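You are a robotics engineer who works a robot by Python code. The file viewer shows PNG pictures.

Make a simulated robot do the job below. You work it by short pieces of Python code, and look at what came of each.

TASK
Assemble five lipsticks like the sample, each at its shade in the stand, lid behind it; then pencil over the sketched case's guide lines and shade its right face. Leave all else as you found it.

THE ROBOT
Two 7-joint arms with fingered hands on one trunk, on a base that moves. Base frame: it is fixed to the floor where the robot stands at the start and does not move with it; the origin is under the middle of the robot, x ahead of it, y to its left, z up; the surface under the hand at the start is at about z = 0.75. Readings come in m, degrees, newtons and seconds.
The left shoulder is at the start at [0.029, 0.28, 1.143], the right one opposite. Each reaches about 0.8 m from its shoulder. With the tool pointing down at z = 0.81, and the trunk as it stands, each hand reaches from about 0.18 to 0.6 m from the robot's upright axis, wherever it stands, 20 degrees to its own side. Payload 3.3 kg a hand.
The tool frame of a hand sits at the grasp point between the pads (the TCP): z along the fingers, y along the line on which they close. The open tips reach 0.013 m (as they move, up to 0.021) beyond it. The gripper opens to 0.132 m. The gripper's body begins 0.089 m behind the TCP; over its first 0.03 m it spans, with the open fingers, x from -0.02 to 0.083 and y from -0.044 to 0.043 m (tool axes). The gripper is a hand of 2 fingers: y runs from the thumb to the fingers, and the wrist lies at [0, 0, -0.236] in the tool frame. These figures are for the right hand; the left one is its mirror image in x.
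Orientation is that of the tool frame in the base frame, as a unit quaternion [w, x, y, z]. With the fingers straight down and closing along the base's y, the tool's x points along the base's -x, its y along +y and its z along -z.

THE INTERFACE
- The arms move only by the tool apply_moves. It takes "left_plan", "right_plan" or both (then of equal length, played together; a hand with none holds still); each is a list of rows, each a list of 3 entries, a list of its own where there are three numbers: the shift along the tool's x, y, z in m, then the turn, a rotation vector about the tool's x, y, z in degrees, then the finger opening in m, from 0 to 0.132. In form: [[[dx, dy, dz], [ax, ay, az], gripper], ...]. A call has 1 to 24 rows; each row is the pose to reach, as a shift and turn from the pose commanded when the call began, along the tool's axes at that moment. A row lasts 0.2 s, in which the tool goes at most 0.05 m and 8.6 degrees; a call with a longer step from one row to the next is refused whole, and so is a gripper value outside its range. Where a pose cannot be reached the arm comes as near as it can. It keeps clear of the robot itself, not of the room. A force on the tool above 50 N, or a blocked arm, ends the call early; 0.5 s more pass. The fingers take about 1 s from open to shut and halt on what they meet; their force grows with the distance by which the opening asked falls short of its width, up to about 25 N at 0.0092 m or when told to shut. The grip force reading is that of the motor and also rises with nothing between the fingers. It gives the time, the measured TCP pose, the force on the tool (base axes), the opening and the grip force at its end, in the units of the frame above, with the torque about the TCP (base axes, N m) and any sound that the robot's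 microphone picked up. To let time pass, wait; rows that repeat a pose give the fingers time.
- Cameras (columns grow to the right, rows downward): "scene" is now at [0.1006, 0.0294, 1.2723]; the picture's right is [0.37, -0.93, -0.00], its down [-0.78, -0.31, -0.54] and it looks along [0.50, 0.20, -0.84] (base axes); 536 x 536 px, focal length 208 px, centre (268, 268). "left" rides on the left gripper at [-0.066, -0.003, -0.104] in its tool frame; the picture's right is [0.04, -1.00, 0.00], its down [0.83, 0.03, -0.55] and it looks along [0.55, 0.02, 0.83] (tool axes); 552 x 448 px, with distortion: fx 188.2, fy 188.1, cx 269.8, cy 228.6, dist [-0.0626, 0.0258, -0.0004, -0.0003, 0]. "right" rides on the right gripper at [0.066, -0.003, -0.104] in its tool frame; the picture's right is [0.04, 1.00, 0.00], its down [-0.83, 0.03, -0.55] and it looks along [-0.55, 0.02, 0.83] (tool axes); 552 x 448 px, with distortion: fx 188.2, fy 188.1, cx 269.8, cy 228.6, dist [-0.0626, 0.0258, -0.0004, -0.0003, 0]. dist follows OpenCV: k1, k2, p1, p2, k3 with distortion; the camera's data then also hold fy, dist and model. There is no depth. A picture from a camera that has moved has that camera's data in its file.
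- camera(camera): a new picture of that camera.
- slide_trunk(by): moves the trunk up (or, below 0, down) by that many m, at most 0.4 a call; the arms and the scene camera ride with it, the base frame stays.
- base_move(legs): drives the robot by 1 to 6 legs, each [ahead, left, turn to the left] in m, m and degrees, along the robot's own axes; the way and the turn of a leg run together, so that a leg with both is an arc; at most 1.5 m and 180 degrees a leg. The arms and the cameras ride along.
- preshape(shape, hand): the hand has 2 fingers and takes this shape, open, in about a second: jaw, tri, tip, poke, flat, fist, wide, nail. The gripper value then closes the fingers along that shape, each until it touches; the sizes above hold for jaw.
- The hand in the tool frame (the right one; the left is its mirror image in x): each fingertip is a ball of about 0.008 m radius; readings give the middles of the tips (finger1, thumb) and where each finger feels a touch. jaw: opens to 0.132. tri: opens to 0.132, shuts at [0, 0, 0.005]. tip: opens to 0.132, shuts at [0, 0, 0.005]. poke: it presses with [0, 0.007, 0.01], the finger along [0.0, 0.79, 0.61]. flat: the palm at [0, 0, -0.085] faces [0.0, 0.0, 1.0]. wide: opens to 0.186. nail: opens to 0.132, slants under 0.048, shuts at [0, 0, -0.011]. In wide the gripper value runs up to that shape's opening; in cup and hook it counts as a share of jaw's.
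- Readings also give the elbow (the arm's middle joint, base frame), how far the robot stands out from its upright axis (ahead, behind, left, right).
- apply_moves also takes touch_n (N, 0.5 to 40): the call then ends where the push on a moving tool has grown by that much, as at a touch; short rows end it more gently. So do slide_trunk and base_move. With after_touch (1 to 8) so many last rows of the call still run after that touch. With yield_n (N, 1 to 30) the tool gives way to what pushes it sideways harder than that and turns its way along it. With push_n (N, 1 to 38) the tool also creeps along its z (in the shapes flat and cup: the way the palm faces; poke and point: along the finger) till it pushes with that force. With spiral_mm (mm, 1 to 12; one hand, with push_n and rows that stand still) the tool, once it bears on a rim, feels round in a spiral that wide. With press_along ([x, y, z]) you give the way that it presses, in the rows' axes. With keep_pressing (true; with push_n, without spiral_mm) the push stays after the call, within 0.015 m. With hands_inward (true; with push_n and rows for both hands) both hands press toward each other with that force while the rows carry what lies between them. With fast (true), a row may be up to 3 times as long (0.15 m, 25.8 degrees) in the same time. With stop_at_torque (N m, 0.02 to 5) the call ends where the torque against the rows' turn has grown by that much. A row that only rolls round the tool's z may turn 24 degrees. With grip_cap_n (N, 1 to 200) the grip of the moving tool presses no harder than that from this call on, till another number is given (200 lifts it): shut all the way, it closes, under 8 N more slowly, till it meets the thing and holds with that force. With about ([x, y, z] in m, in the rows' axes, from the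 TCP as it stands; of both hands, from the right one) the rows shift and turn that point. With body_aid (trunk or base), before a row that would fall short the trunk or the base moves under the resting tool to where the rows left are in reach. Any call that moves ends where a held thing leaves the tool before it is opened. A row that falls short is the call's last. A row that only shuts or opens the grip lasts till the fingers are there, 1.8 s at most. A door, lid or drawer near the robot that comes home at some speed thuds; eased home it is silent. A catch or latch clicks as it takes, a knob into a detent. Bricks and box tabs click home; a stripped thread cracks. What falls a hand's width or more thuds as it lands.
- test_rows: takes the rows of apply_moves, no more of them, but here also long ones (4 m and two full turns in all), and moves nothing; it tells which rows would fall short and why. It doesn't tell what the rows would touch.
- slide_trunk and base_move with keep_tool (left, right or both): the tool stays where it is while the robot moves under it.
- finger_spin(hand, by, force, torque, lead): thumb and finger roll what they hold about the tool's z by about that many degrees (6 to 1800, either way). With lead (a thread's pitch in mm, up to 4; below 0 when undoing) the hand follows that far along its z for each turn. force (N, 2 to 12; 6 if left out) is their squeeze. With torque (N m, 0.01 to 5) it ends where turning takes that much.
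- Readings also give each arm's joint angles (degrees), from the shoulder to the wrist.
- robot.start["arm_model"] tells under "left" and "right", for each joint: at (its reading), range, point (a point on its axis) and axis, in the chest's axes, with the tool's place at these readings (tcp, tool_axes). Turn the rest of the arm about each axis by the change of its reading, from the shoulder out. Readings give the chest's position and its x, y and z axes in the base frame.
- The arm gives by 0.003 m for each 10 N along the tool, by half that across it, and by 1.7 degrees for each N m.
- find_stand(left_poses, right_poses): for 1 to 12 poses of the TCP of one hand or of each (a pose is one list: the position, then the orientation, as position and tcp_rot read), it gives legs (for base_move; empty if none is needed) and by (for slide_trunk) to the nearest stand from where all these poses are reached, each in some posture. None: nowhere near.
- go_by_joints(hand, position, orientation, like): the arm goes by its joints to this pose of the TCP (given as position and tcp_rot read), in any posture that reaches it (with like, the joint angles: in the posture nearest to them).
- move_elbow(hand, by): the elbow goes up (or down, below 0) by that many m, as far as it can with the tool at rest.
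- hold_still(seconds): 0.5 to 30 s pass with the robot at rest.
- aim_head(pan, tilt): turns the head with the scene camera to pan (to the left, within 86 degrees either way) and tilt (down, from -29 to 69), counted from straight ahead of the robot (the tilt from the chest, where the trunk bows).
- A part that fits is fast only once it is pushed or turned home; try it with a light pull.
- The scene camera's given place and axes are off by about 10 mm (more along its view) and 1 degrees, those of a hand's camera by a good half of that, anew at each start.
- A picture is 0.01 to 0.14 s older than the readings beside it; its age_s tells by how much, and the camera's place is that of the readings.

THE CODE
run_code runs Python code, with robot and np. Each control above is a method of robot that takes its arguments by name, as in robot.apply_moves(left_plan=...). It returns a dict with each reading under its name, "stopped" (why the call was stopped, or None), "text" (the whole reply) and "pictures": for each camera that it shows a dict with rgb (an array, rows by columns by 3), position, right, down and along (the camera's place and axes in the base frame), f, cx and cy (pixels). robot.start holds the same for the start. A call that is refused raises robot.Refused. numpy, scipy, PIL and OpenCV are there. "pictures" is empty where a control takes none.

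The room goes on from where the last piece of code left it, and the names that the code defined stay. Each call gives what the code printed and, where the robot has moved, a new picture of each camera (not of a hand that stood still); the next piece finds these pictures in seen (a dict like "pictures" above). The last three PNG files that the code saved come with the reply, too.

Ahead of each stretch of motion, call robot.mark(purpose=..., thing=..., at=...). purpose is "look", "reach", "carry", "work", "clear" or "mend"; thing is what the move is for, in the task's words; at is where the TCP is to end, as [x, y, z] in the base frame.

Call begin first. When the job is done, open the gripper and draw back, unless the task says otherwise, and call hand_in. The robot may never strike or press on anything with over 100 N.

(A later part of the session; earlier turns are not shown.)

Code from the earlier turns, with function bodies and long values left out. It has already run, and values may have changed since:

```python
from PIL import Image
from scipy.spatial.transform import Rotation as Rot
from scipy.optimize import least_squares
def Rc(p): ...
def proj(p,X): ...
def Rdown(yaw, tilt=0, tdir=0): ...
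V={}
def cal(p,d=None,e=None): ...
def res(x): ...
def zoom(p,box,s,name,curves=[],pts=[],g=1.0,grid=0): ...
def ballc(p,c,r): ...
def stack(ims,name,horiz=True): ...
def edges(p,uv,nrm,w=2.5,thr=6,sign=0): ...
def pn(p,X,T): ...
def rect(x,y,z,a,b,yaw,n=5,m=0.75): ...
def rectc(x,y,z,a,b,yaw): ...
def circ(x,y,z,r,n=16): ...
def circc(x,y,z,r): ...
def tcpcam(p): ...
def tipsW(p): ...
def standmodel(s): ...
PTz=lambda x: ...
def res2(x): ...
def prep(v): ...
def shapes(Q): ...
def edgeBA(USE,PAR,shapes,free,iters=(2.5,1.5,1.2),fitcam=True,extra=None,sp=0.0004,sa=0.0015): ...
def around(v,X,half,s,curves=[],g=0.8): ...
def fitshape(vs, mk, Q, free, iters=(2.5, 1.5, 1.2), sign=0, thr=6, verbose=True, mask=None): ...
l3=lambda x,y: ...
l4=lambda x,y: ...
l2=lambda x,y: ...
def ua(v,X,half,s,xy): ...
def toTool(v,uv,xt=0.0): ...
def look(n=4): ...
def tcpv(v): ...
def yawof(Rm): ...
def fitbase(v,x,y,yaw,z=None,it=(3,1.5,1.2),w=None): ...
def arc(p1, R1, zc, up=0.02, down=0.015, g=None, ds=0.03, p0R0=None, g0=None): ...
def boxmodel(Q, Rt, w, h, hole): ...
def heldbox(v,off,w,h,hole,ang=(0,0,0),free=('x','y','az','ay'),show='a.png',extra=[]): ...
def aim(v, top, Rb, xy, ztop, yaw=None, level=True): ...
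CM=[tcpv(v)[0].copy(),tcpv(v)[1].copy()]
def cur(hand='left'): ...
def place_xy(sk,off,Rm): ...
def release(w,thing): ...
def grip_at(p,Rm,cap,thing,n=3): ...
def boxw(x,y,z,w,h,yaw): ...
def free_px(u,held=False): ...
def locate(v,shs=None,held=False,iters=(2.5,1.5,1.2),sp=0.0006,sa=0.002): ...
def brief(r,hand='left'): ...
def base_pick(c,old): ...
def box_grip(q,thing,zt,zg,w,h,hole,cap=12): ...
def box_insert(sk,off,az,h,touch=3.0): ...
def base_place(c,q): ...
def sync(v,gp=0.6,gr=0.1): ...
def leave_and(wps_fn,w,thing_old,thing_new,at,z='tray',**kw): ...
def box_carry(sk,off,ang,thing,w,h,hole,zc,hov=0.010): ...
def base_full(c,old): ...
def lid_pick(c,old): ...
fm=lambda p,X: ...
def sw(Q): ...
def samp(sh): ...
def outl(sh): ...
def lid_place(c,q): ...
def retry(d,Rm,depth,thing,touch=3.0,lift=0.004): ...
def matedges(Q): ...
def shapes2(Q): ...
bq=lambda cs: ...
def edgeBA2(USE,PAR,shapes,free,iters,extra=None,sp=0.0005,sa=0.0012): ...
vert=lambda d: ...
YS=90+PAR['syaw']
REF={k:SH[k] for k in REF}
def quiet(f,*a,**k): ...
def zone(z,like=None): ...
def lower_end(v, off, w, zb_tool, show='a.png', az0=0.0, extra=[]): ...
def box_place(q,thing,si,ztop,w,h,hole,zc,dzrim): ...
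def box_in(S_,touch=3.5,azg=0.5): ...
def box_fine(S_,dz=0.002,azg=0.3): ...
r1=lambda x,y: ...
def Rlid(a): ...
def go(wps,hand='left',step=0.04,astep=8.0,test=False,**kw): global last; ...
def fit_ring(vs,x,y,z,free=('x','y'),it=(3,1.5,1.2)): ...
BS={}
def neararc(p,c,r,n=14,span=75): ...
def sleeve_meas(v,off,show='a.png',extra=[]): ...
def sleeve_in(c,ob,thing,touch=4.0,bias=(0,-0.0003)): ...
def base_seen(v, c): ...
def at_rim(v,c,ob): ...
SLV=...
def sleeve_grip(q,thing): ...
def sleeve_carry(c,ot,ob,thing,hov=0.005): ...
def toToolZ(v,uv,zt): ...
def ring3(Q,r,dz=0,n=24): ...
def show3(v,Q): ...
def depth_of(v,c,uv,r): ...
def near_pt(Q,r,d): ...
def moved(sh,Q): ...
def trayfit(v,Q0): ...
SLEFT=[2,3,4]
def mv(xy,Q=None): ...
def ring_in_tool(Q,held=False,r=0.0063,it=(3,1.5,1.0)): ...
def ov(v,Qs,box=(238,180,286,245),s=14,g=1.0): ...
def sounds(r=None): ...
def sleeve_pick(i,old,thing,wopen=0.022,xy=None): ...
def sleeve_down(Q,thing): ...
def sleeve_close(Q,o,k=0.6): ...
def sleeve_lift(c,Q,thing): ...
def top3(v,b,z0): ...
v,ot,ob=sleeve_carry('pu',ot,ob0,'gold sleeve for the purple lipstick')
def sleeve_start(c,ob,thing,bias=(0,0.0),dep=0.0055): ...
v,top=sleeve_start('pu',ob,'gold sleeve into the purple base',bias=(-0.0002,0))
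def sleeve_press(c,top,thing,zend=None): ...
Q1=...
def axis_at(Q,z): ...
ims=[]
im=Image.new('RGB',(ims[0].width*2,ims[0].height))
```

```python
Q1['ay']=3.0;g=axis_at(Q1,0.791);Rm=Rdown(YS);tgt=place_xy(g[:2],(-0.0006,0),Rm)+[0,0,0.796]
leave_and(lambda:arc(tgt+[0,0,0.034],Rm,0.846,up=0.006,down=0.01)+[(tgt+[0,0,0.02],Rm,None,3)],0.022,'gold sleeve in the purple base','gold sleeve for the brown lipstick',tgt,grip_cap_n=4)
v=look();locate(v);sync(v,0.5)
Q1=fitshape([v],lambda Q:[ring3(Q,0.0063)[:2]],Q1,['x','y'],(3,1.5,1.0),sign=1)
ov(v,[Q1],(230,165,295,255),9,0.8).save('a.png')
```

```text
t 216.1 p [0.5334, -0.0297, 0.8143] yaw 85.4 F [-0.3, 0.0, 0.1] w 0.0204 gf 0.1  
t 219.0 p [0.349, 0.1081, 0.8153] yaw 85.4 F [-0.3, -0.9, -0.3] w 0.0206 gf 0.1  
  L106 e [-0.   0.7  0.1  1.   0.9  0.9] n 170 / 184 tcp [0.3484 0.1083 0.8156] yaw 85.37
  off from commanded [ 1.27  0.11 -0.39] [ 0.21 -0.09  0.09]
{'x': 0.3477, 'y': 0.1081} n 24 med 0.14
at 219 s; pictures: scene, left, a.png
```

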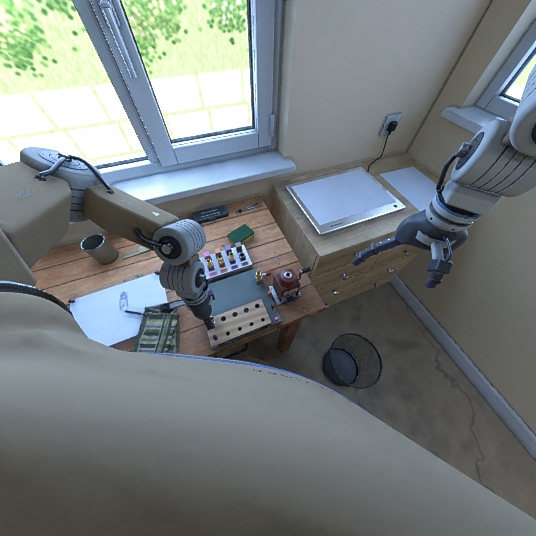

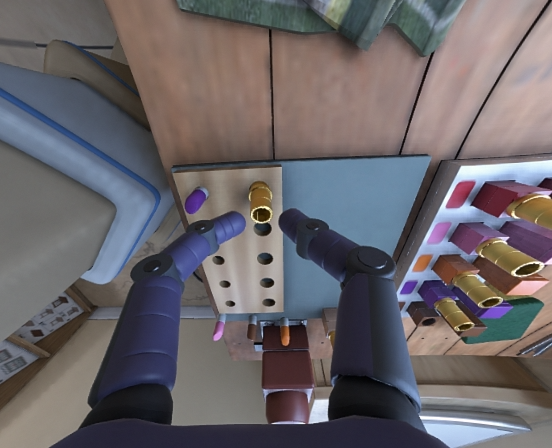

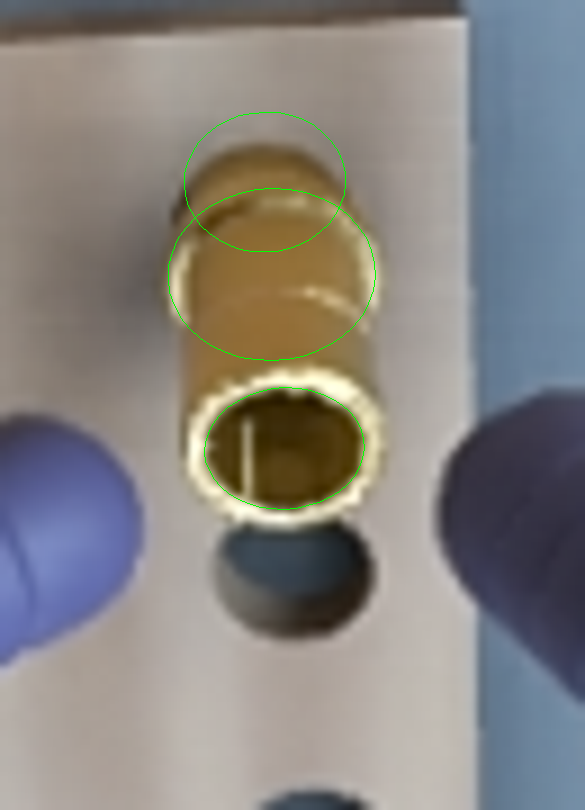

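```python
Q1=fitshape([v,'L79','L80','L78'],lambda Q:[ring3(Q,0.0063)[:2]],Q1,['x','y','z','ax'],(2,1.5,1.0),sign=1)
Q1b=fitshape([v,'L86','L87'],lambda Q:[ring3(Q,0.0063)[:2]],Q1,['x','y','z','ax'],(2,1.5,1.0),sign=1)
Q1['z']=0.7982;Q1['ax']=11;Q1=fitshape([v],lambda Q:[ring3(Q,0.0063)[:2]],Q1,['x','y'],(2,1.5,1.0),sign=1)
g=axis_at(Q1,0.7905);tgt=place_xy(g[:2],(-0.0006,0),CM[1])+[0,0,0.7955];print(tgt)
go([(tgt+[0,0,0.012],None,None),(tgt,None,None,3)])
v=look(4);locate(v);sync(v,0.7);t,Rt=tcpv(v)
Q1=fitshape([v],lambda Q:[ring3(Q,0.0063)[:2]],Q1,['x','y'],(2,1.5,1.0),sign=1)
o=Rt.T@(axis_at(Q1,t[2]-0.005)-t);print('axis at tip height in tool',(o*1000).round(2))
ov(v,[Q1],(230,165,295,255),9,0.8).save('a.png')
```

```text
{'x': 0.3474, 'y': 0.106, 'z': 0.7956, 'ax': 8.104} n 96 med 0.27
{'x': 0.3475, 'y': 0.1071, 'z': 0.7973, 'ax': 10.2943} n 72 med 0.14
{'x': 0.3476, 'y': 0.1076} n 24 med 0.11
[0.3471 0.1085 0.7955]
t 220.2 p [0.3481, 0.1086, 0.7939] yaw 85.4 F [0.5, 1.0, 0.1] w 0.0206 gf 0.0  
  L107 e [ 0.1  0.3  0.5 -0.3  0.9  1.1] n 173 / 188 tcp [0.3478 0.1085 0.7942] yaw 85.43
  off from commanded [ 0.7  -0.08 -1.3 ] [ 0.2  -0.07  0.14]
{'x': 0.3475, 'y': 0.1077} n 24 med 0.13
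axis at tip height in tool [-0.92  0.87  5.  ]
at 220 s; pictures: scene, left, a.png
```

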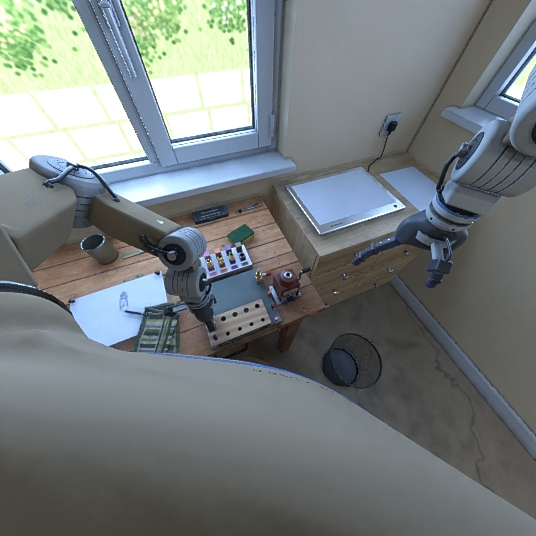

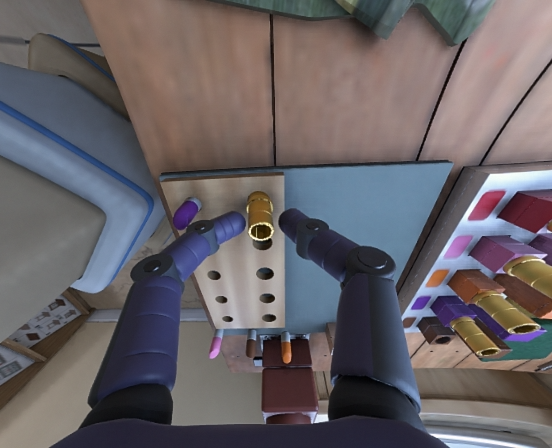

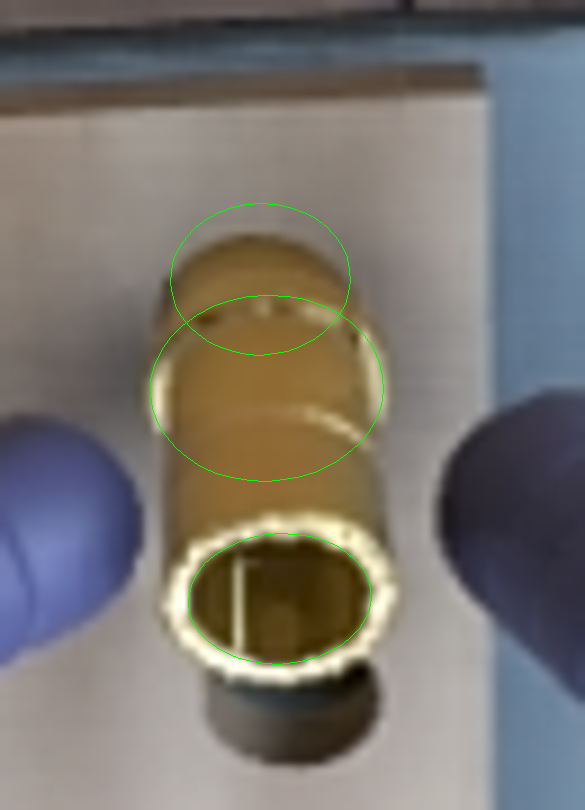

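```python
go([(CM[0]+[-0.0007,0.0,0.0003],None,0.0)],grip_cap_n=4)
v=look(4);locate(v,held=True);sync(v,0.7);t,Rt=tcpv(v)
Q1n=fitshape([v],lambda Q:[ring3(Q,0.0063)[:2]],Q1,['x','y','ax'],(3,2,1.5,1.0),sign=1)
o=Rt.T@(axis_at(Q1n,t[2]-0.005)-t);print('axis at tip height in tool',(o*1000).round(2))
ov(v,[Q1n],(230,165,295,255),9,0.8).save('a.png')
```

```text
t 221.2 p [0.3457, 0.1112, 0.7949] yaw 85.4 F [0.1, -0.5, 0.4] w 0.0111 gf 3.7  [[0.0005, 0.008, 0.0073], [0.0003, -0.0074, 0.0052]]
  L108 e [ 0.7 -0.8  0.3 -0.2 -0.1  1. ] n 177 / 192 tcp [0.3466 0.1088 0.7949] yaw 85.41
  off from commanded [-0.35  0.32  0.04] [ 0.1  -0.04  0.11]
{'x': 0.3466, 'y': 0.1072, 'ax': 11.7135} n 24 med 0.17
axis at tip height in tool [-0.04  0.38  5.  ]
at 221 s; pictures: scene, left, a.png
```

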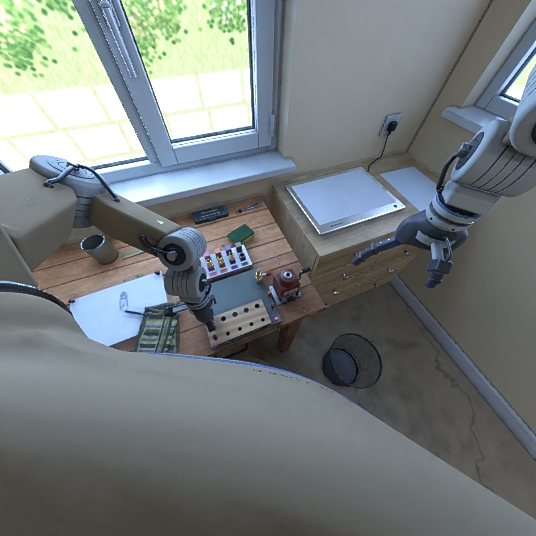

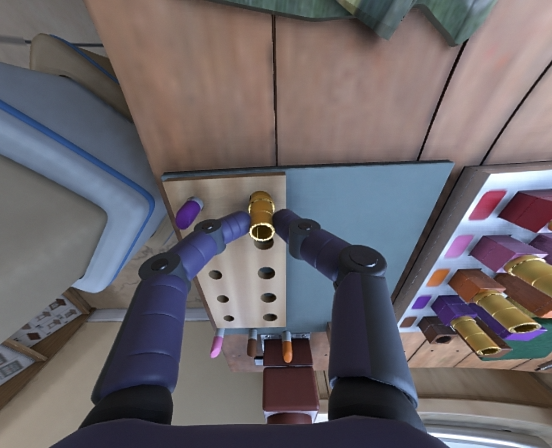

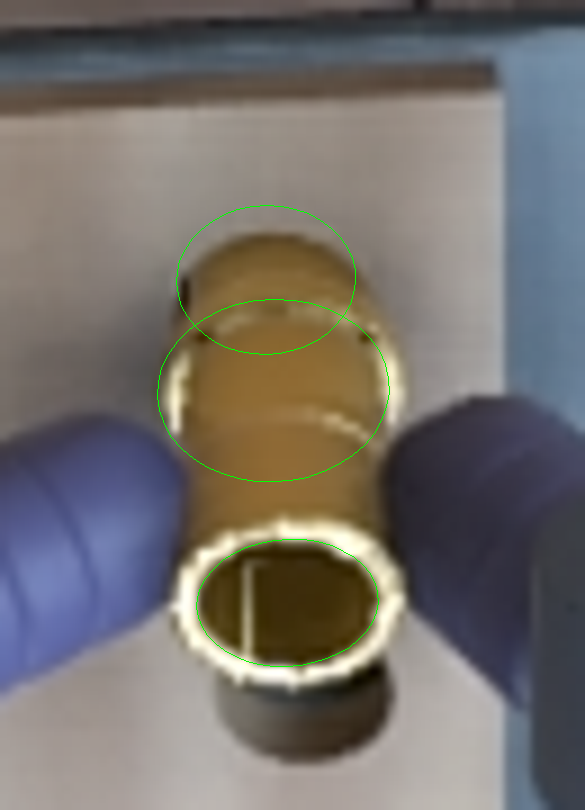

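```python
b=BS['br'];robot.mark(purpose='carry',thing='gold sleeve for the brown lipstick',at=[b['x'],b['y'],0.815])
go([(np.array([0.3458,0.1138,CM[0][2]+0.0005]),None,0.0,3)])
v,Q,o=ring_in_tool(dict(x=0.3458,y=0.114,z=0.7985,ax=0,ay=0),held=True)
ov(v,[Q],(230,165,295,255),9,0.8).save('a.png')
```

```text
t 222.2 p [0.3456, 0.1152, 0.7963] yaw 85.4 F [0.4, -0.3, -1.4] w 0.0111 gf 4.2  [[-0.0003, 0.0084, 0.0067], [-0.0004, -0.0067, 0.0046]]
  L109 e [-0.1  0.1 -0.6 -0.1 -0.2 -0.2] n 173 / 187 tcp [0.3452 0.1146 0.7962] yaw 85.43
  off from commanded [-0.6   0.81  0.8 ] [ 0.17 -0.03  0.11]
{'x': 0.3448, 'y': 0.1137} n 23 med 0.18
ring in tool [ 0.93  0.29 -2.3 ] tips [[-0.0001, 0.0139, 0.0053], [-0.0004, -0.014, 0.0049]]
at 222 s; pictures: scene, left, a.png
```

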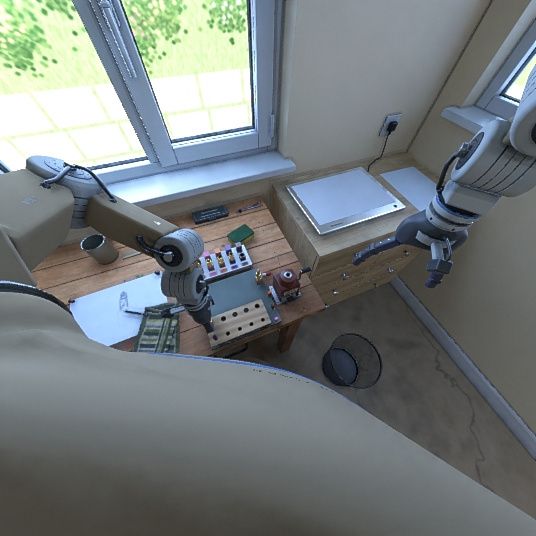

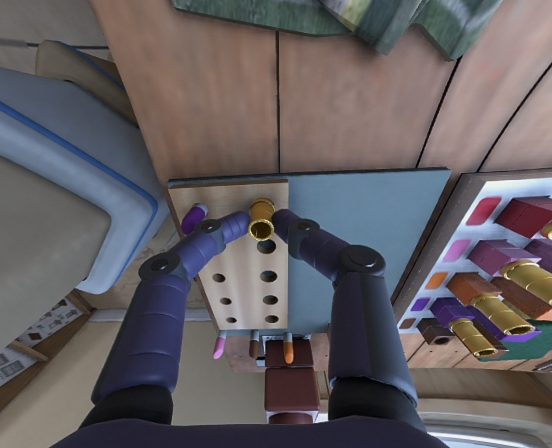

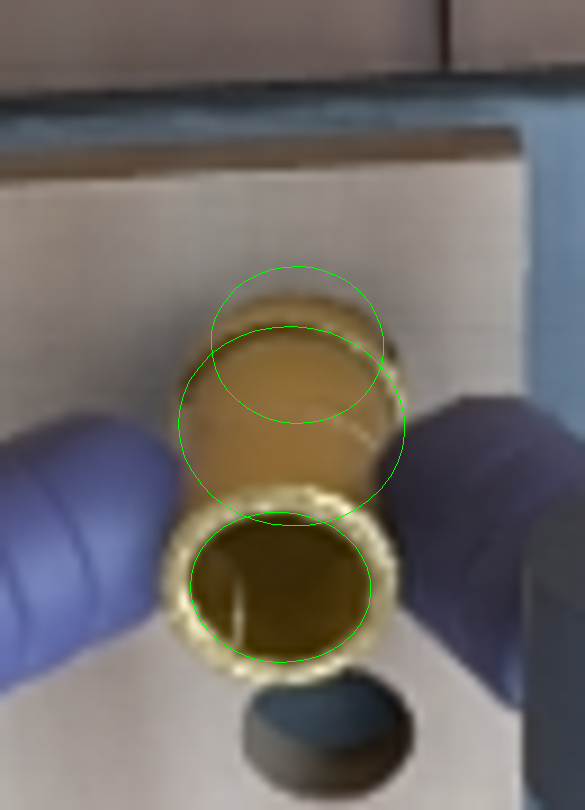

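```python
ot=np.array([0.0001,0.0003,-0.0035]);ob0=np.array([0.0001,0.0001,ot[2]+0.039])
v,ot,ob=sleeve_carry('br',ot,ob0,'gold sleeve for the brown lipstick')
```

```text
t 225.7 p [0.5304, -0.0724, 0.8325] yaw 85.4 F [0.1, -0.1, -0.4] w 0.011 gf 3.8  [[0.0003, 0.0088, 0.0058], [0.0003, -0.0072, 0.0048]]
  L110 e [ 0.1  0.3  0.1  0.6 -0.2  0.4] n 73 / 82 tcp [ 0.5305 -0.0723  0.8324] yaw 85.35
  off from commanded [ 0.77 -2.23  0.33] [ 0.29 -0.1   0.07]
{'x': 0.5321, 'y': -0.073} n 6 med 0.15
top in tool [ 0.42  0.34 -3.5 ] bottom [ 0.76 -1.64 35.5 ]
bottom err [ 2.59 -3.15]
at 226 s; pictures: scene, left, a.png
```

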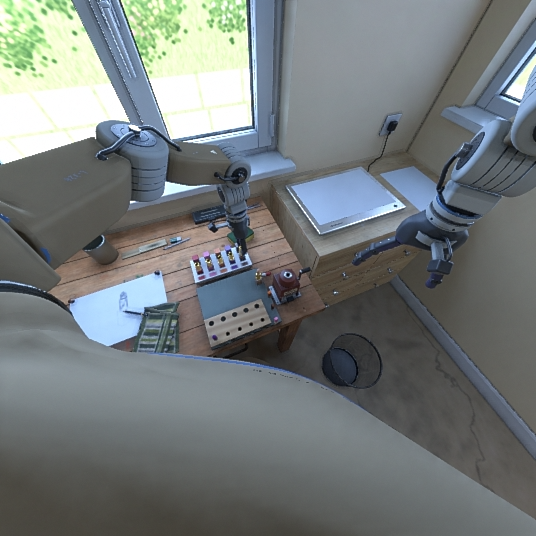

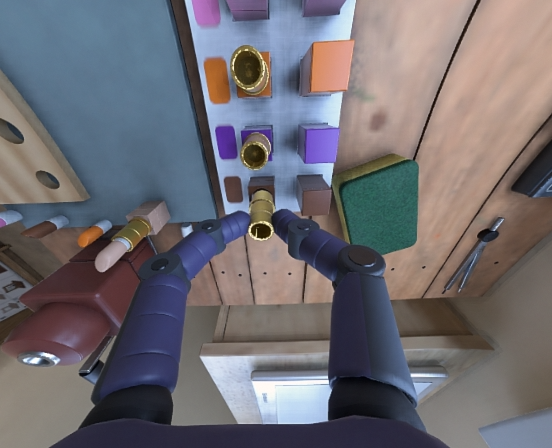

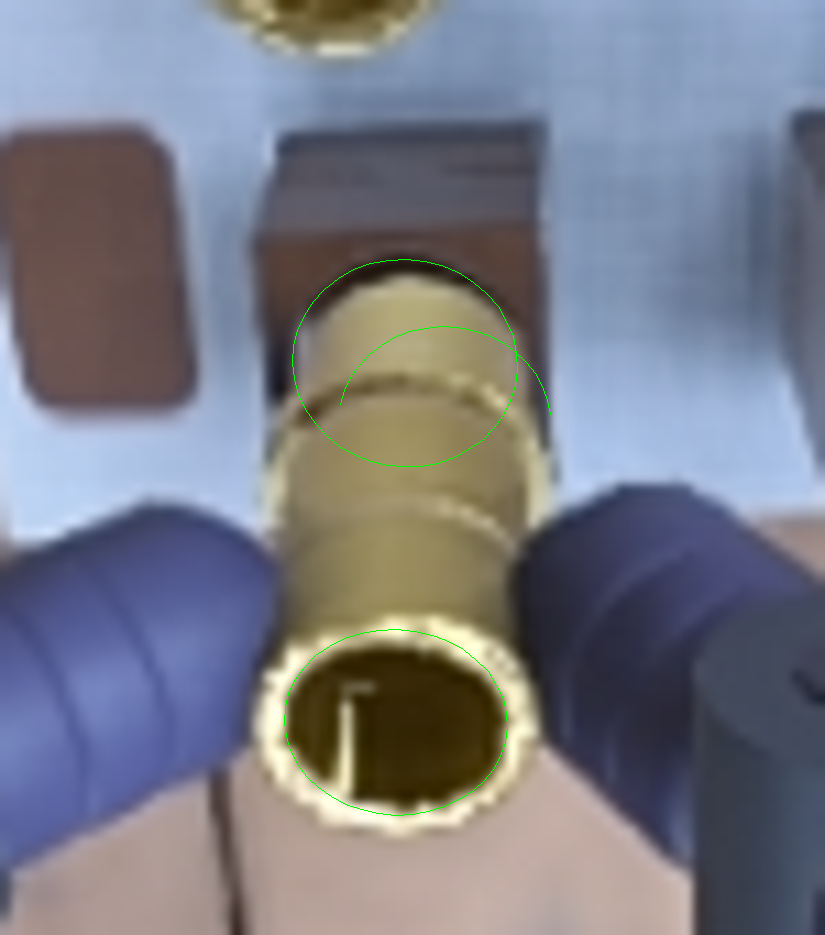

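```python
t,Rt=tcpv(v);p_=cal(v)
def slv_model(Q):
    X,T,Rb=ring3(Q,0.0063);Xb,Tb,_=ring3(Q,0.0077,-0.039,48)
    d=(Xb-Xb.mean(0))[:,:2]@np.array([0.08,1.0])/0.0077;m=d>0.25
    return [(X,T),(Xb[m],Tb[m])]
c=t+Rt@ot
Qs=fitshape([v],slv_model,dict(x=c[0],y=c[1]-0.0004,z=c[2]-0.0005,ax=7,ay=0),['x','y','ax','ay'],(2.5,1.5,1.0))
Qs2=fitshape([v],slv_model,Qs,['x','y','z','ax','ay'],(1.5,1.0))
for q in (Qs,Qs2):
    topp=np.array([q['x'],q['y'],q['z']]);bot=topp+ring3(q,1)[2]@[0,0,-0.039]
    print('top',(Rt.T@(topp-t)*1000).round(2),'bot',(Rt.T@(bot-t)*1000).round(2),'err',((bot[:2]-[BS['br']['x'],BS['br']['y']])*1000).round(2),bot[2])
ov(v,[Qs],(230,170,295,250),11,0.8).save('a.png')
```

```text
{'x': 0.53, 'y': -0.0733, 'ax': 6.65, 'ay': -0.6852} n 42 med 0.12
{'x': 0.5299, 'y': -0.0736, 'z': 0.8349, 'ax': 6.8486, 'ay': -0.7104} n 42 med 0.13
top [ 1.    0.41 -3.  ] bot [-3.34  0.36 35.75] err [0.92 1.1 ] 0.7966481548408816
top [ 1.31  0.44 -2.52] bot [-3.16  0.39 36.22] err [0.88 0.93] 0.7961762152712041
at 226 s; pictures: a.png
```

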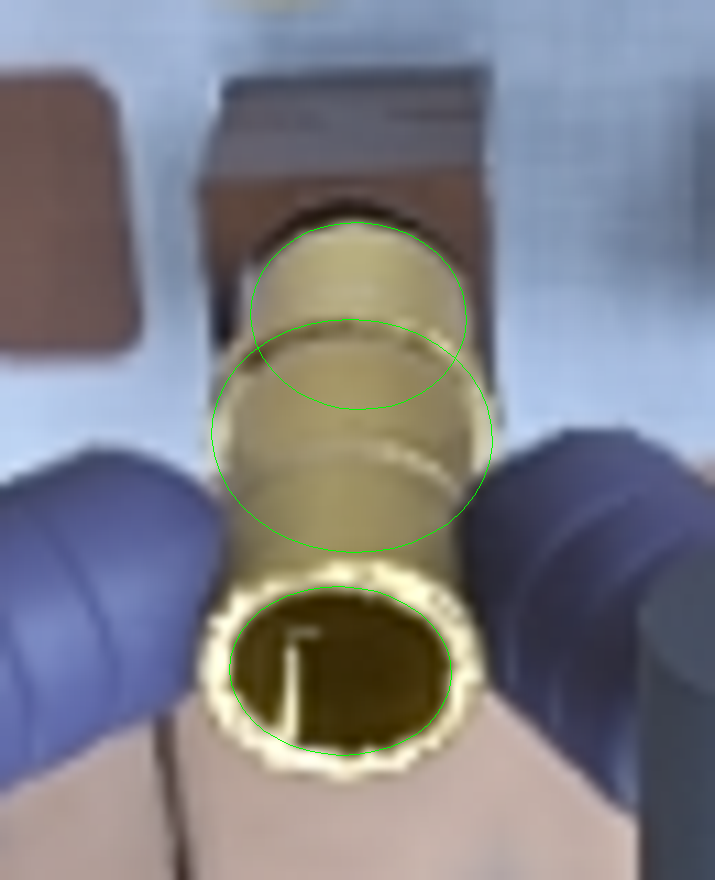

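```python
b=BS['br'];ob=np.array([-0.00325,0.00037,0.036]);ot=np.array([0.00115,0.0004,-0.0028])
Rm=Rot.from_rotvec(np.radians([-6.7,0.6,0])).as_matrix()@CM[1]
pp=np.array([b['x'],b['y'],b['z']+0.0032])-Rm@ob
robot.mark(purpose='carry',thing='gold sleeve for the brown lipstick',at=pp.tolist())
go([(pp,Rm,None,3)])
v=look();locate(v,[x for k,x in REF.items() if k not in('Bbr','Cbr')],held=True);sync(v,0.6);t,Rt=tcpv(v);c=t+Rt@ot
Qs=fitshape([v],slv_model,dict(x=c[0],y=c[1],z=c[2],ax=0,ay=0),['x','y','ax','ay'],(2.5,1.5,1.0))
topp=np.array([Qs['x'],Qs['y'],Qs['z']]);bot=topp+ring3(Qs,1)[2]@[0,0,-0.039];ot=Rt.T@(topp-t);ob=Rt.T@(bot-t)
print('top',(ot*1000).round(2),'bot',(ob*1000).round(2),'err',((bot[:2]-[b['x'],b['y']])*1000).round(2),bot[2])
ov(v,[Qs],(230,170,295,250),11,0.8).save('a.png')
```

```text
t 226.8 p [0.5298, -0.0692, 0.8311] yaw 85.0 F [1.0, -0.1, 1.1] w 0.011 gf 4.6  [[-0.0002, 0.0084, 0.0062], [0.0002, -0.0073, 0.0051]]
  L111 e [ 0.1  0.4 -0.3  1.   0.2 -1.1] n 71 / 83 tcp [ 0.5296 -0.0688  0.8311] yaw 84.93
  off from commanded [-0.37  0.1  -0.76] [-0.13 -0.11 -0.34]
{'x': 0.5292, 'y': -0.0696, 'ax': -0.1068, 'ay': -0.1274} n 44 med 0.13
top [ 1.17  0.39 -2.8 ] bot [-3.4   0.36 35.93] err [-0.28  0.18] 0.7950474281740827
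at 227 s; pictures: scene, left, a.png
```

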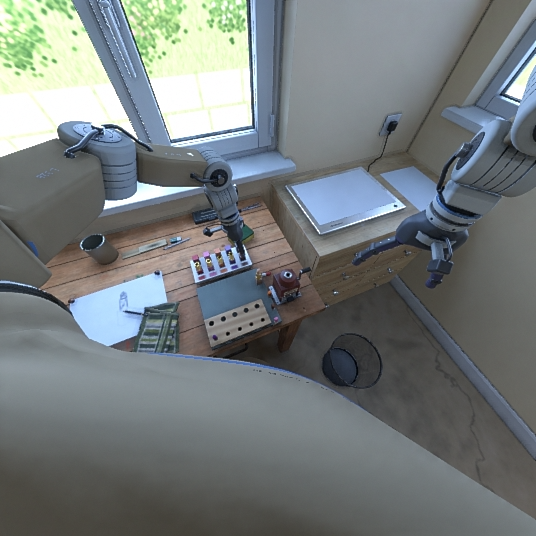

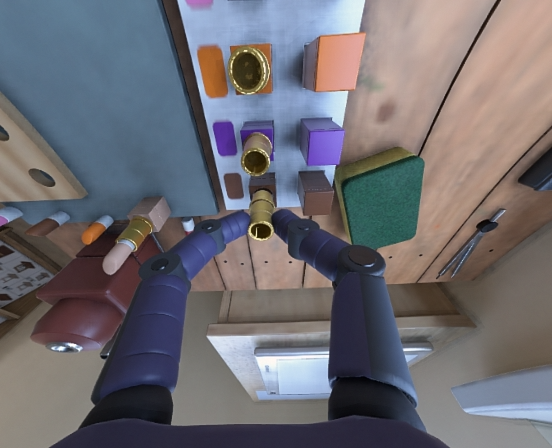

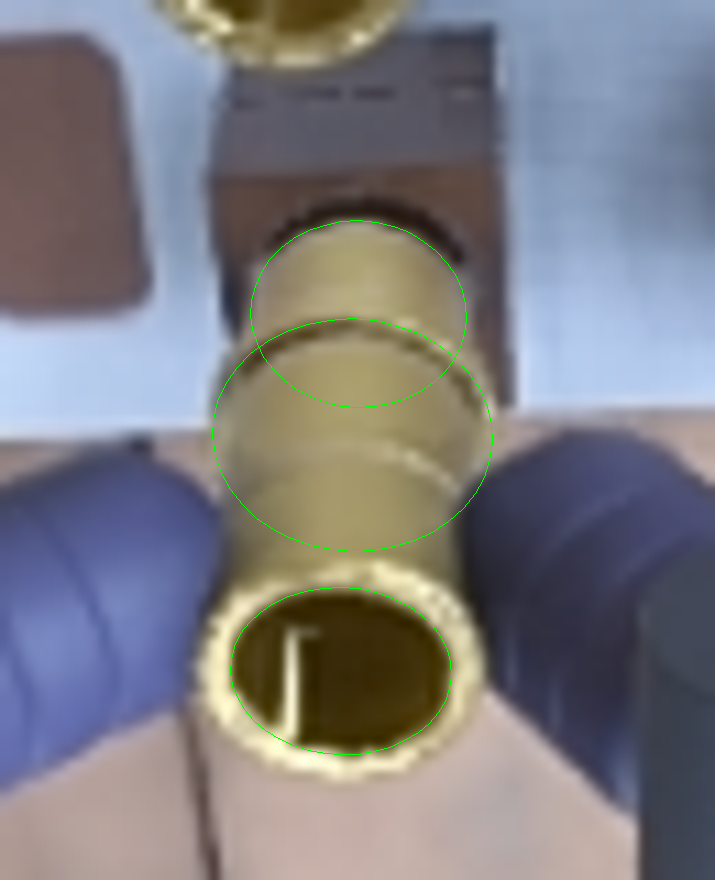

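```python
Rm=CM[1];pp=np.array([b['x'],b['y'],b['z']-0.005])-Rm@ob
robot.mark(purpose='work',thing='gold sleeve into the brown base',at=(pp-[0,0,0.0085]).tolist())
go([(pp,Rm,None,4)],touch_n=2.5)
REF.pop('Bbr',None);REF.pop('Cbr',None)
v=look();locate(v,held=True);sync(v,0.7);t,Rt=tcpv(v)
c_=t+Rt@ot;q=fit_ring([v],c_[0],c_[1],c_[2],('x','y'),(3,1.5,1.0));top=np.array([q['x'],q['y'],q['z']])
print('depth %.1f'%((b['z']-(t+Rt@ob)[2])*1000),'top vs hole',((top[:2]-[b['x'],b['y']])*1000).round(2),'top in tool',(Rt.T@(top-t)*1000).round(2))
zoom(v,(225,165,300,250),11,'c.png',[circc(b['x'],b['y'],b['z'],b['r']),circc(*top,0.0063)],g=0.85)
```

```text
t 228.0 p [0.5298, -0.0692, 0.8247] yaw 85.0 F [0.3, 0.0, 1.3] w 0.0111 gf 4.0  [[-0.0004, 0.0073, 0.006], [-0.0004, -0.007, 0.0048]]
  L112 e [ 0.6  0.5  0.   0.9  0.7 -0.4] n 70 / 78 tcp [ 0.53   -0.069   0.8248] yaw 84.90
  off from commanded [0.01 0.06 1.19] [-0.   -0.09 -0.35]
{'x': 0.5296, 'y': -0.0699} n 24 med 0.32
depth 3.8 top vs hole [ 0.04 -0.1 ] top in tool [ 1.31  0.33 -2.78]
at 228 s; pictures: scene, left, c.png
```

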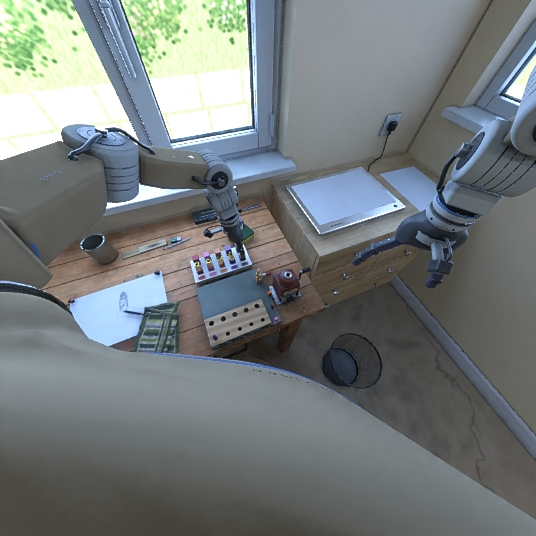

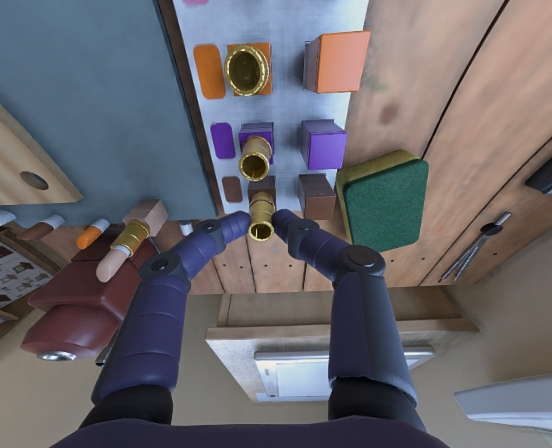

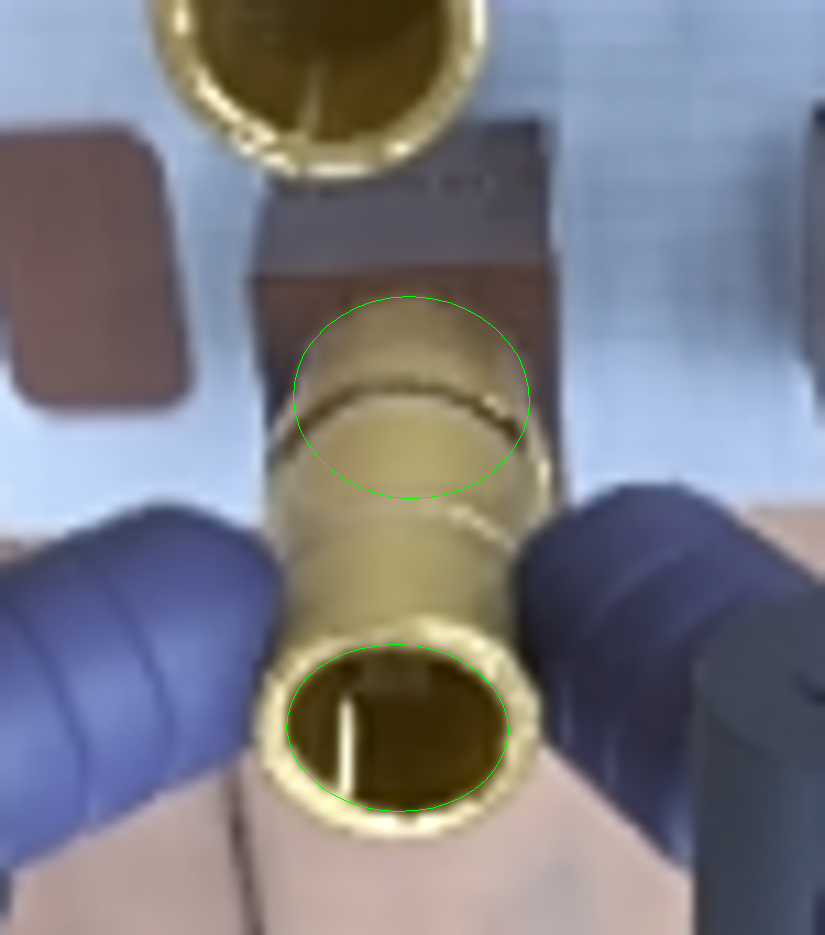

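```python
v=sleeve_press('br',top,'gold sleeve into the brown base')
```

```text
t 230.3 p [0.5299, -0.07, 0.8156] yaw 85.0 F [1.4, 0.0, 2.3] w 0.0103 gf 11.9 STOP stopped in row 8 (left hand): the force on the tool changed by as much as w [[0.0002, 0.0074, 0.0052], [0.0002, -0.0084, 0.0045]]
    >> heard: snap
['heard: snap']
  L113 e [ 0.1  0.4  0.2  0.4  1.2 -0.3] n 65 / 74 tcp [ 0.5294 -0.0695  0.8157] yaw 84.83
{'x': 0.5293, 'y': -0.0706, 'z': 0.8188} n 24 med 0.11
at 230 s; pictures: scene, left, a.png
```

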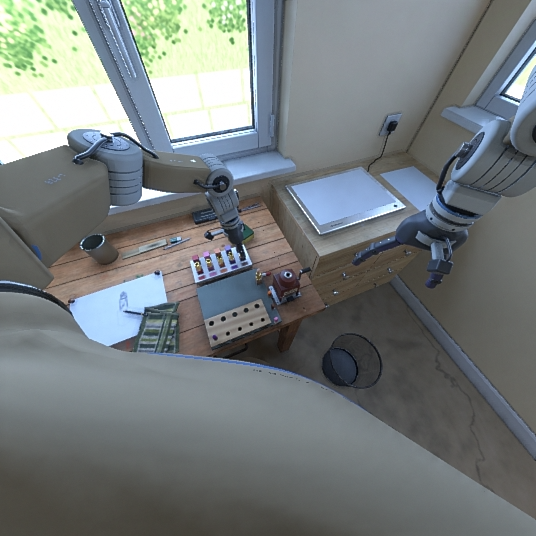

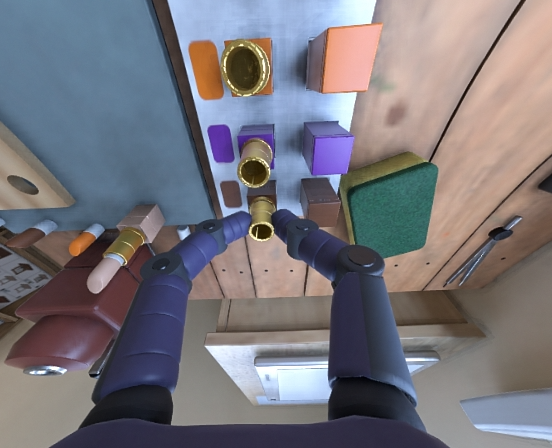

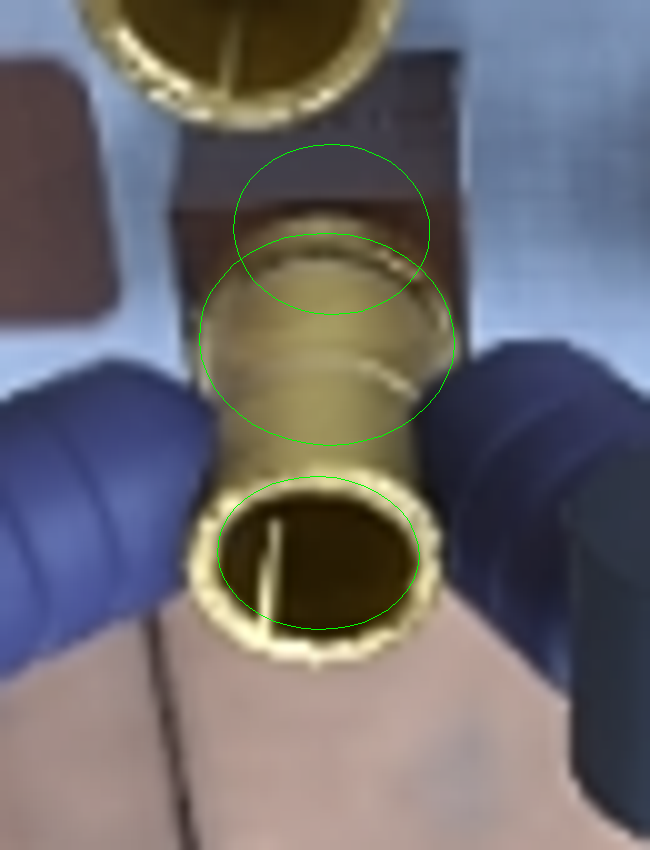

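```python
BU={'pu':(0.2975,0.118),'pi':(0.275,-0.079),'br':(0.317,-0.085),'or':(0.358,-0.092),'re':(0.458,-0.097)}
def vis(k,P):
    p=cal(k);cc=(np.array(P)-p['position'])@Rc(p)
    if cc[2]<0.03 or abs(cc[0])>1.35*cc[2] or abs(cc[1])>1.1*cc[2]: return None
    u=proj(p,np.array([P]));
    return np.linalg.norm(cc) if free_px(u,True)[0] else None
names=[k for k in V if k.startswith('L') and k[1:].isdigit() and int(k[1:])>=77 and 'e' in V[k]]
for c,xy in BU.items():
    l=[(k,vis(k,(*xy,0.765)),vis(k,(*xy,0.79))) for k in names];l=sorted([(round(a,3),k) for k,a,b_ in l if a and b_])
    print(c,l[:14])
def crop(k,P,w=26,h=34,s=6,cv=[],g=0.8):
    u=proj(cal(k),np.array([P]))[0];return zoom(k,(u[0]-w,u[1]-h,u[0]+w,u[1]+h),s,None,cv,g=g)
def sheet(ims,name,n=4):
    W=max(a.width for a in ims);H=max(a.height for a in ims);im=Image.new('RGB',(W*min(n,len(ims)),H*((len(ims)+n-1)//n)))
    for i,a in enumerate(ims): im.paste(a,((i%n)*W,(i//n)*H))
    im.save(name)
sheet([crop(k,(*BU[c],0.78)) for c,k in [('pu','L79'),('pu','L87'),('pu','L107'),('pu','L109'),('or','L101'),('or','L113'),('br','L101'),('br','L113')]],'a.png')
```

```text
pu [(np.float64(0.143), 'L87'), (np.float64(0.143), 'L88'), (np.float64(0.145), 'L77'), (np.float64(0.145), 'L78'), (np.float64(0.145), 'L79'), (np.float64(0.149), 'L89'), (np.float64(0.151), 'L80'), (np.float64(0.151), 'L81'), (np.float64(0.16), 'L86'), (np.float64(0.173), 'L106')]
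pi [(np.float64(0.207), 'L101'), (np.float64(0.208), 'L102'), (np.float64(0.219), 'L100'), (np.float64(0.237), 'L87'), (np.float64(0.237), 'L88'), (np.float64(0.241), 'L89'), (np.float64(0.248), 'L86'), (np.float64(0.267), 'L77'), (np.float64(0.267), 'L78'), (np.float64(0.267), 'L79'), (np.float64(0.271), 'L80'), (np.float64(0.271), 'L81'), (np.float64(0.295), 'L107'), (np.float64(0.296), 'L108')]
br [(np.float64(0.2), 'L101'), (np.float64(0.201), 'L102'), (np.float64(0.213), 'L100'), (np.float64(0.231), 'L87'), (np.float64(0.232), 'L88'), (np.float64(0.235), 'L89'), (np.float64(0.243), 'L86'), (np.float64(0.263), 'L77'), (np.float64(0.263), 'L78'), (np.float64(0.263), 'L79'), (np.float64(0.267), 'L80'), (np.float64(0.267), 'L81'), (np.float64(0.283), 'L113'), (np.float64(0.288), 'L112')]
or [(np.float64(0.202), 'L101'), (np.float64(0.204), 'L102'), (np.float64(0.215), 'L100'), (np.float64(0.234), 'L87'), (np.float64(0.235), 'L88'), (np.float64(0.238), 'L89'), (np.float64(0.246), 'L86'), (np.float64(0.254), 'L113'), (np.float64(0.26), 'L112'), (np.float64(0.263), 'L111'), (np.float64(0.264), 'L110'), (np.float64(0.266), 'L77'), (np.float64(0.266), 'L78'), (np.float64(0.266), 'L79')]
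re [(np.float64(0.24), 'L94'), (np.float64(0.24), 'L95'), (np.float64(0.244), 'L91'), (np.float64(0.244), 'L92'), (np.float64(0.247), 'L93'), (np.float64(0.247), 'L96'), (np.float64(0.254), 'L99'), (np.float64(0.257), 'L90'), (np.float64(0.259), 'L98'), (np.float64(0.264), 'L97'), (np.float64(0.274), 'L85'), (np.float64(0.277), 'L83'), (np.float64(0.277), 'L84'), (np.float64(0.285), 'L82')]
at 230 s; pictures: a.png
```

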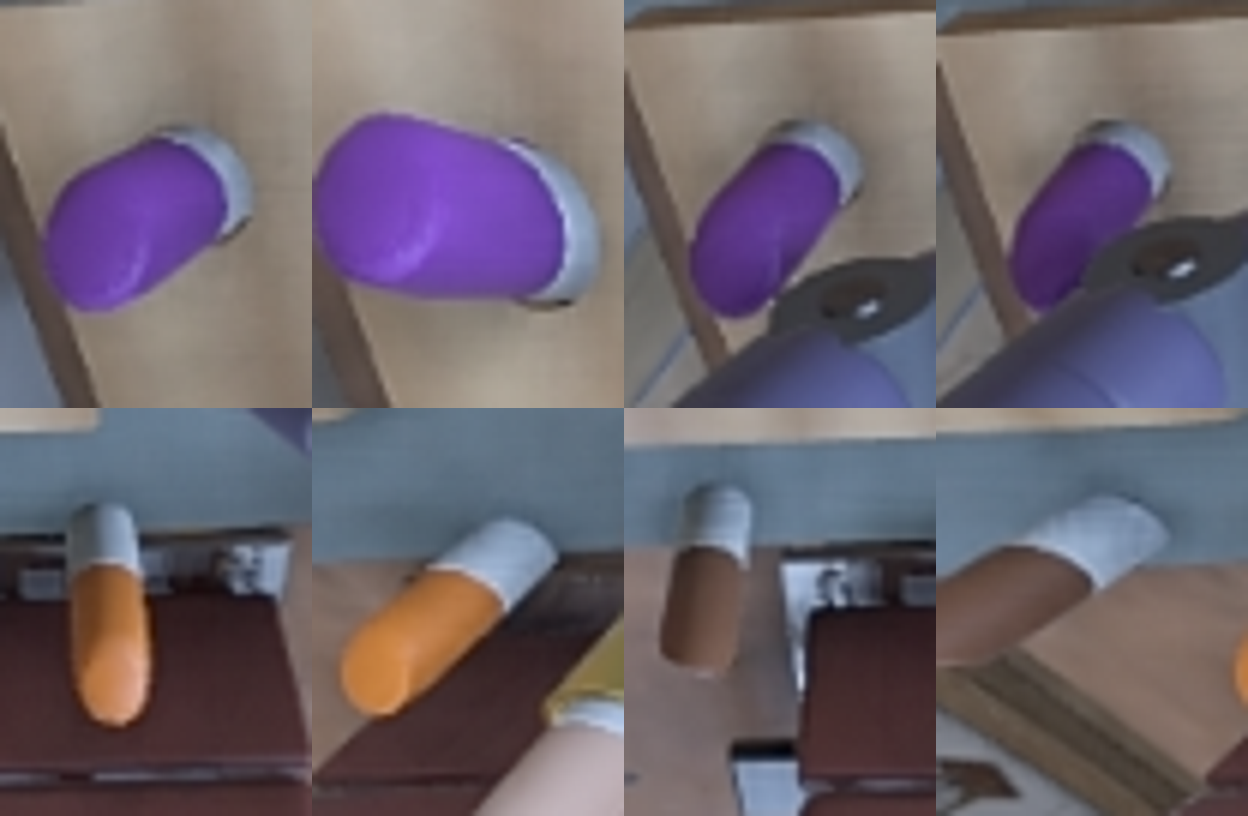

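```python
def fitmulti(vs,mk,Q,free,iters=(2.5,1.5,1.2),thr=6,held=False,verbose=True):
    # mk(Q,p)->(X,T) view dependent
    Q=dict(Q);ps=[cal(v) for v in vs]
    for w in iters:
        D=[]
        for p in ps:
            X,T=mk(Q,p);u,n=pn(p,X,T);e,ok=edges(p,u,n,w,thr,0);ok&=free_px(u) if not held else True;D.append((e,n,ok))
        def f(x):
            q=dict(Q);q.update(zip(free,x))
            return np.concatenate([((proj(p,mk(q,p)[0])-e)*n).sum(1)[ok] for p,(e,n,ok) in zip(ps,D)])
        s=least_squares(f,[Q[k] for k in free],x_scale=[1 if k.startswith('a') else 0.001 for k in free],loss='cauchy',f_scale=0.3)
        Q.update(zip(free,s.x))
    if verbose: print({k:round(float(Q[k]),4) for k in free},'n',len(s.fun),'med',np.median(np.abs(s.fun)).round(2))
    return Q
def bparts(Q,p,bottom=True,sides=True):
    # origin: centre of the cup's top rim; ax, ay: lean
    Rb=Rot.from_rotvec(np.radians([Q.get('ax',0),Q.get('ay',0),0])).as_matrix();c=np.array([Q['x'],Q['y'],Q['z']])
    d=Rb.T@(p['position']-c);a0=np.arctan2(d[1],d[0]);rho=np.hypot(d[0],d[1]);out=[]
    def arc_(r,z,span,n):
        t=a0+np.radians(np.linspace(-span,span,n));return np.c_[r*np.cos(t),r*np.sin(t),z+0*t],np.c_[-np.sin(t),np.cos(t),0*t]
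    out.append(arc_(Q['rw'],0,65,12))
    if bottom: out.append(arc_(Q['rc'],-Q['h'],65,12))
    if sides:
        for sg in (-1,1):
            for r,zz in ((Q['rw'],np.linspace(0.003,0.014,6)),)+(((Q['rc'],np.linspace(-Q['h']+0.002,-0.002,6)),) if bottom else ()):
                t=a0+sg*np.arccos(min(r/rho,1));out.append((np.c_[0*zz+r*np.cos(t),0*zz+r*np.sin(t),zz],np.c_[0*zz,0*zz,0*zz+1]))
    return [(X@Rb.T+c,T@Rb.T) for X,T in out]
def bmk(**kw):
    def mk(Q,p):
        o=bparts(Q,p,**kw);return np.vstack([a for a,b in o]),np.vstack([b for a,b in o])
    return mk
def bcrop(k,Q,s=6,w=26,h=34,**kw): return crop(k,(Q['x'],Q['y'],Q['z']+0.004),w,h,s,[a for a,b in bparts(Q,cal(k),**kw)])
B0=dict(z=0.7735,rw=0.0055,rc=0.006,h=0.016,ax=0,ay=0)
BQ={}
BQ['or']=fitmulti(['L101','L100','L113','L110','L104','L87'],bmk(),dict(B0,x=0.358,y=-0.092),['x','y','z','rw','rc','h'],(3,2,1.5,1.0))
BQ['br']=fitmulti(['L101','L100','L113','L110','L104','L87'],bmk(),dict(BQ['or'],x=0.317,y=-0.085),['x','y','z','rw','rc','h'],(3,2,1.5,1.0))
BQ['pi']=fitmulti(['L101','L100','L105','L103','L87'],bmk(),dict(BQ['or'],x=0.275,y=-0.079),['x','y','z','rw','rc','h'],(3,2,1.5,1.0))
BQ['pu']=fitmulti(['L79','L87','L107','L86','L106'],bmk(bottom=False),dict(BQ['or'],x=0.2975,y=0.118),['x','y','z','rw'],(4,3,2,1.5,1.0))
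sheet([bcrop('L79',BQ['pu'],bottom=False),bcrop('L87',BQ['pu'],bottom=False)]+[bcrop(k,BQ[c]) for c,k in [('pi','L101'),('pi','L105'),('or','L101'),('or','L113'),('br','L101'),('br','L113')]],'a.png')
```

```text
code138:26: RuntimeWarning: invalid value encountered in arccos
  t=a0+sg*np.arccos(min(r/rho,1));out.append((np.c_[0*zz+r*np.cos(t),0*zz+r*np.sin(t),zz],np.c_[0*zz,0*zz,0*zz+1]))
{'x': 0.3609, 'y': -0.087, 'z': 0.7778, 'rw': 0.0056, 'rc': 0.0053, 'h': 0.1224} n 90 med 0.3
{'x': 0.3142, 'y': -0.089, 'z': 0.7692, 'rw': 0.0054, 'rc': 0.0065, 'h': 0.1147} n 88 med 0.3
{'x': 0.2738, 'y': -0.0776, 'z': 0.7773, 'rw': 0.0061, 'rc': 0.0061, 'h': 0.6782} n 37 med 0.13
{'x': 0.2956, 'y': 0.118, 'z': 0.7727, 'rw': 0.0059} n 111 med 0.12
at 230 s; pictures: a.png
```

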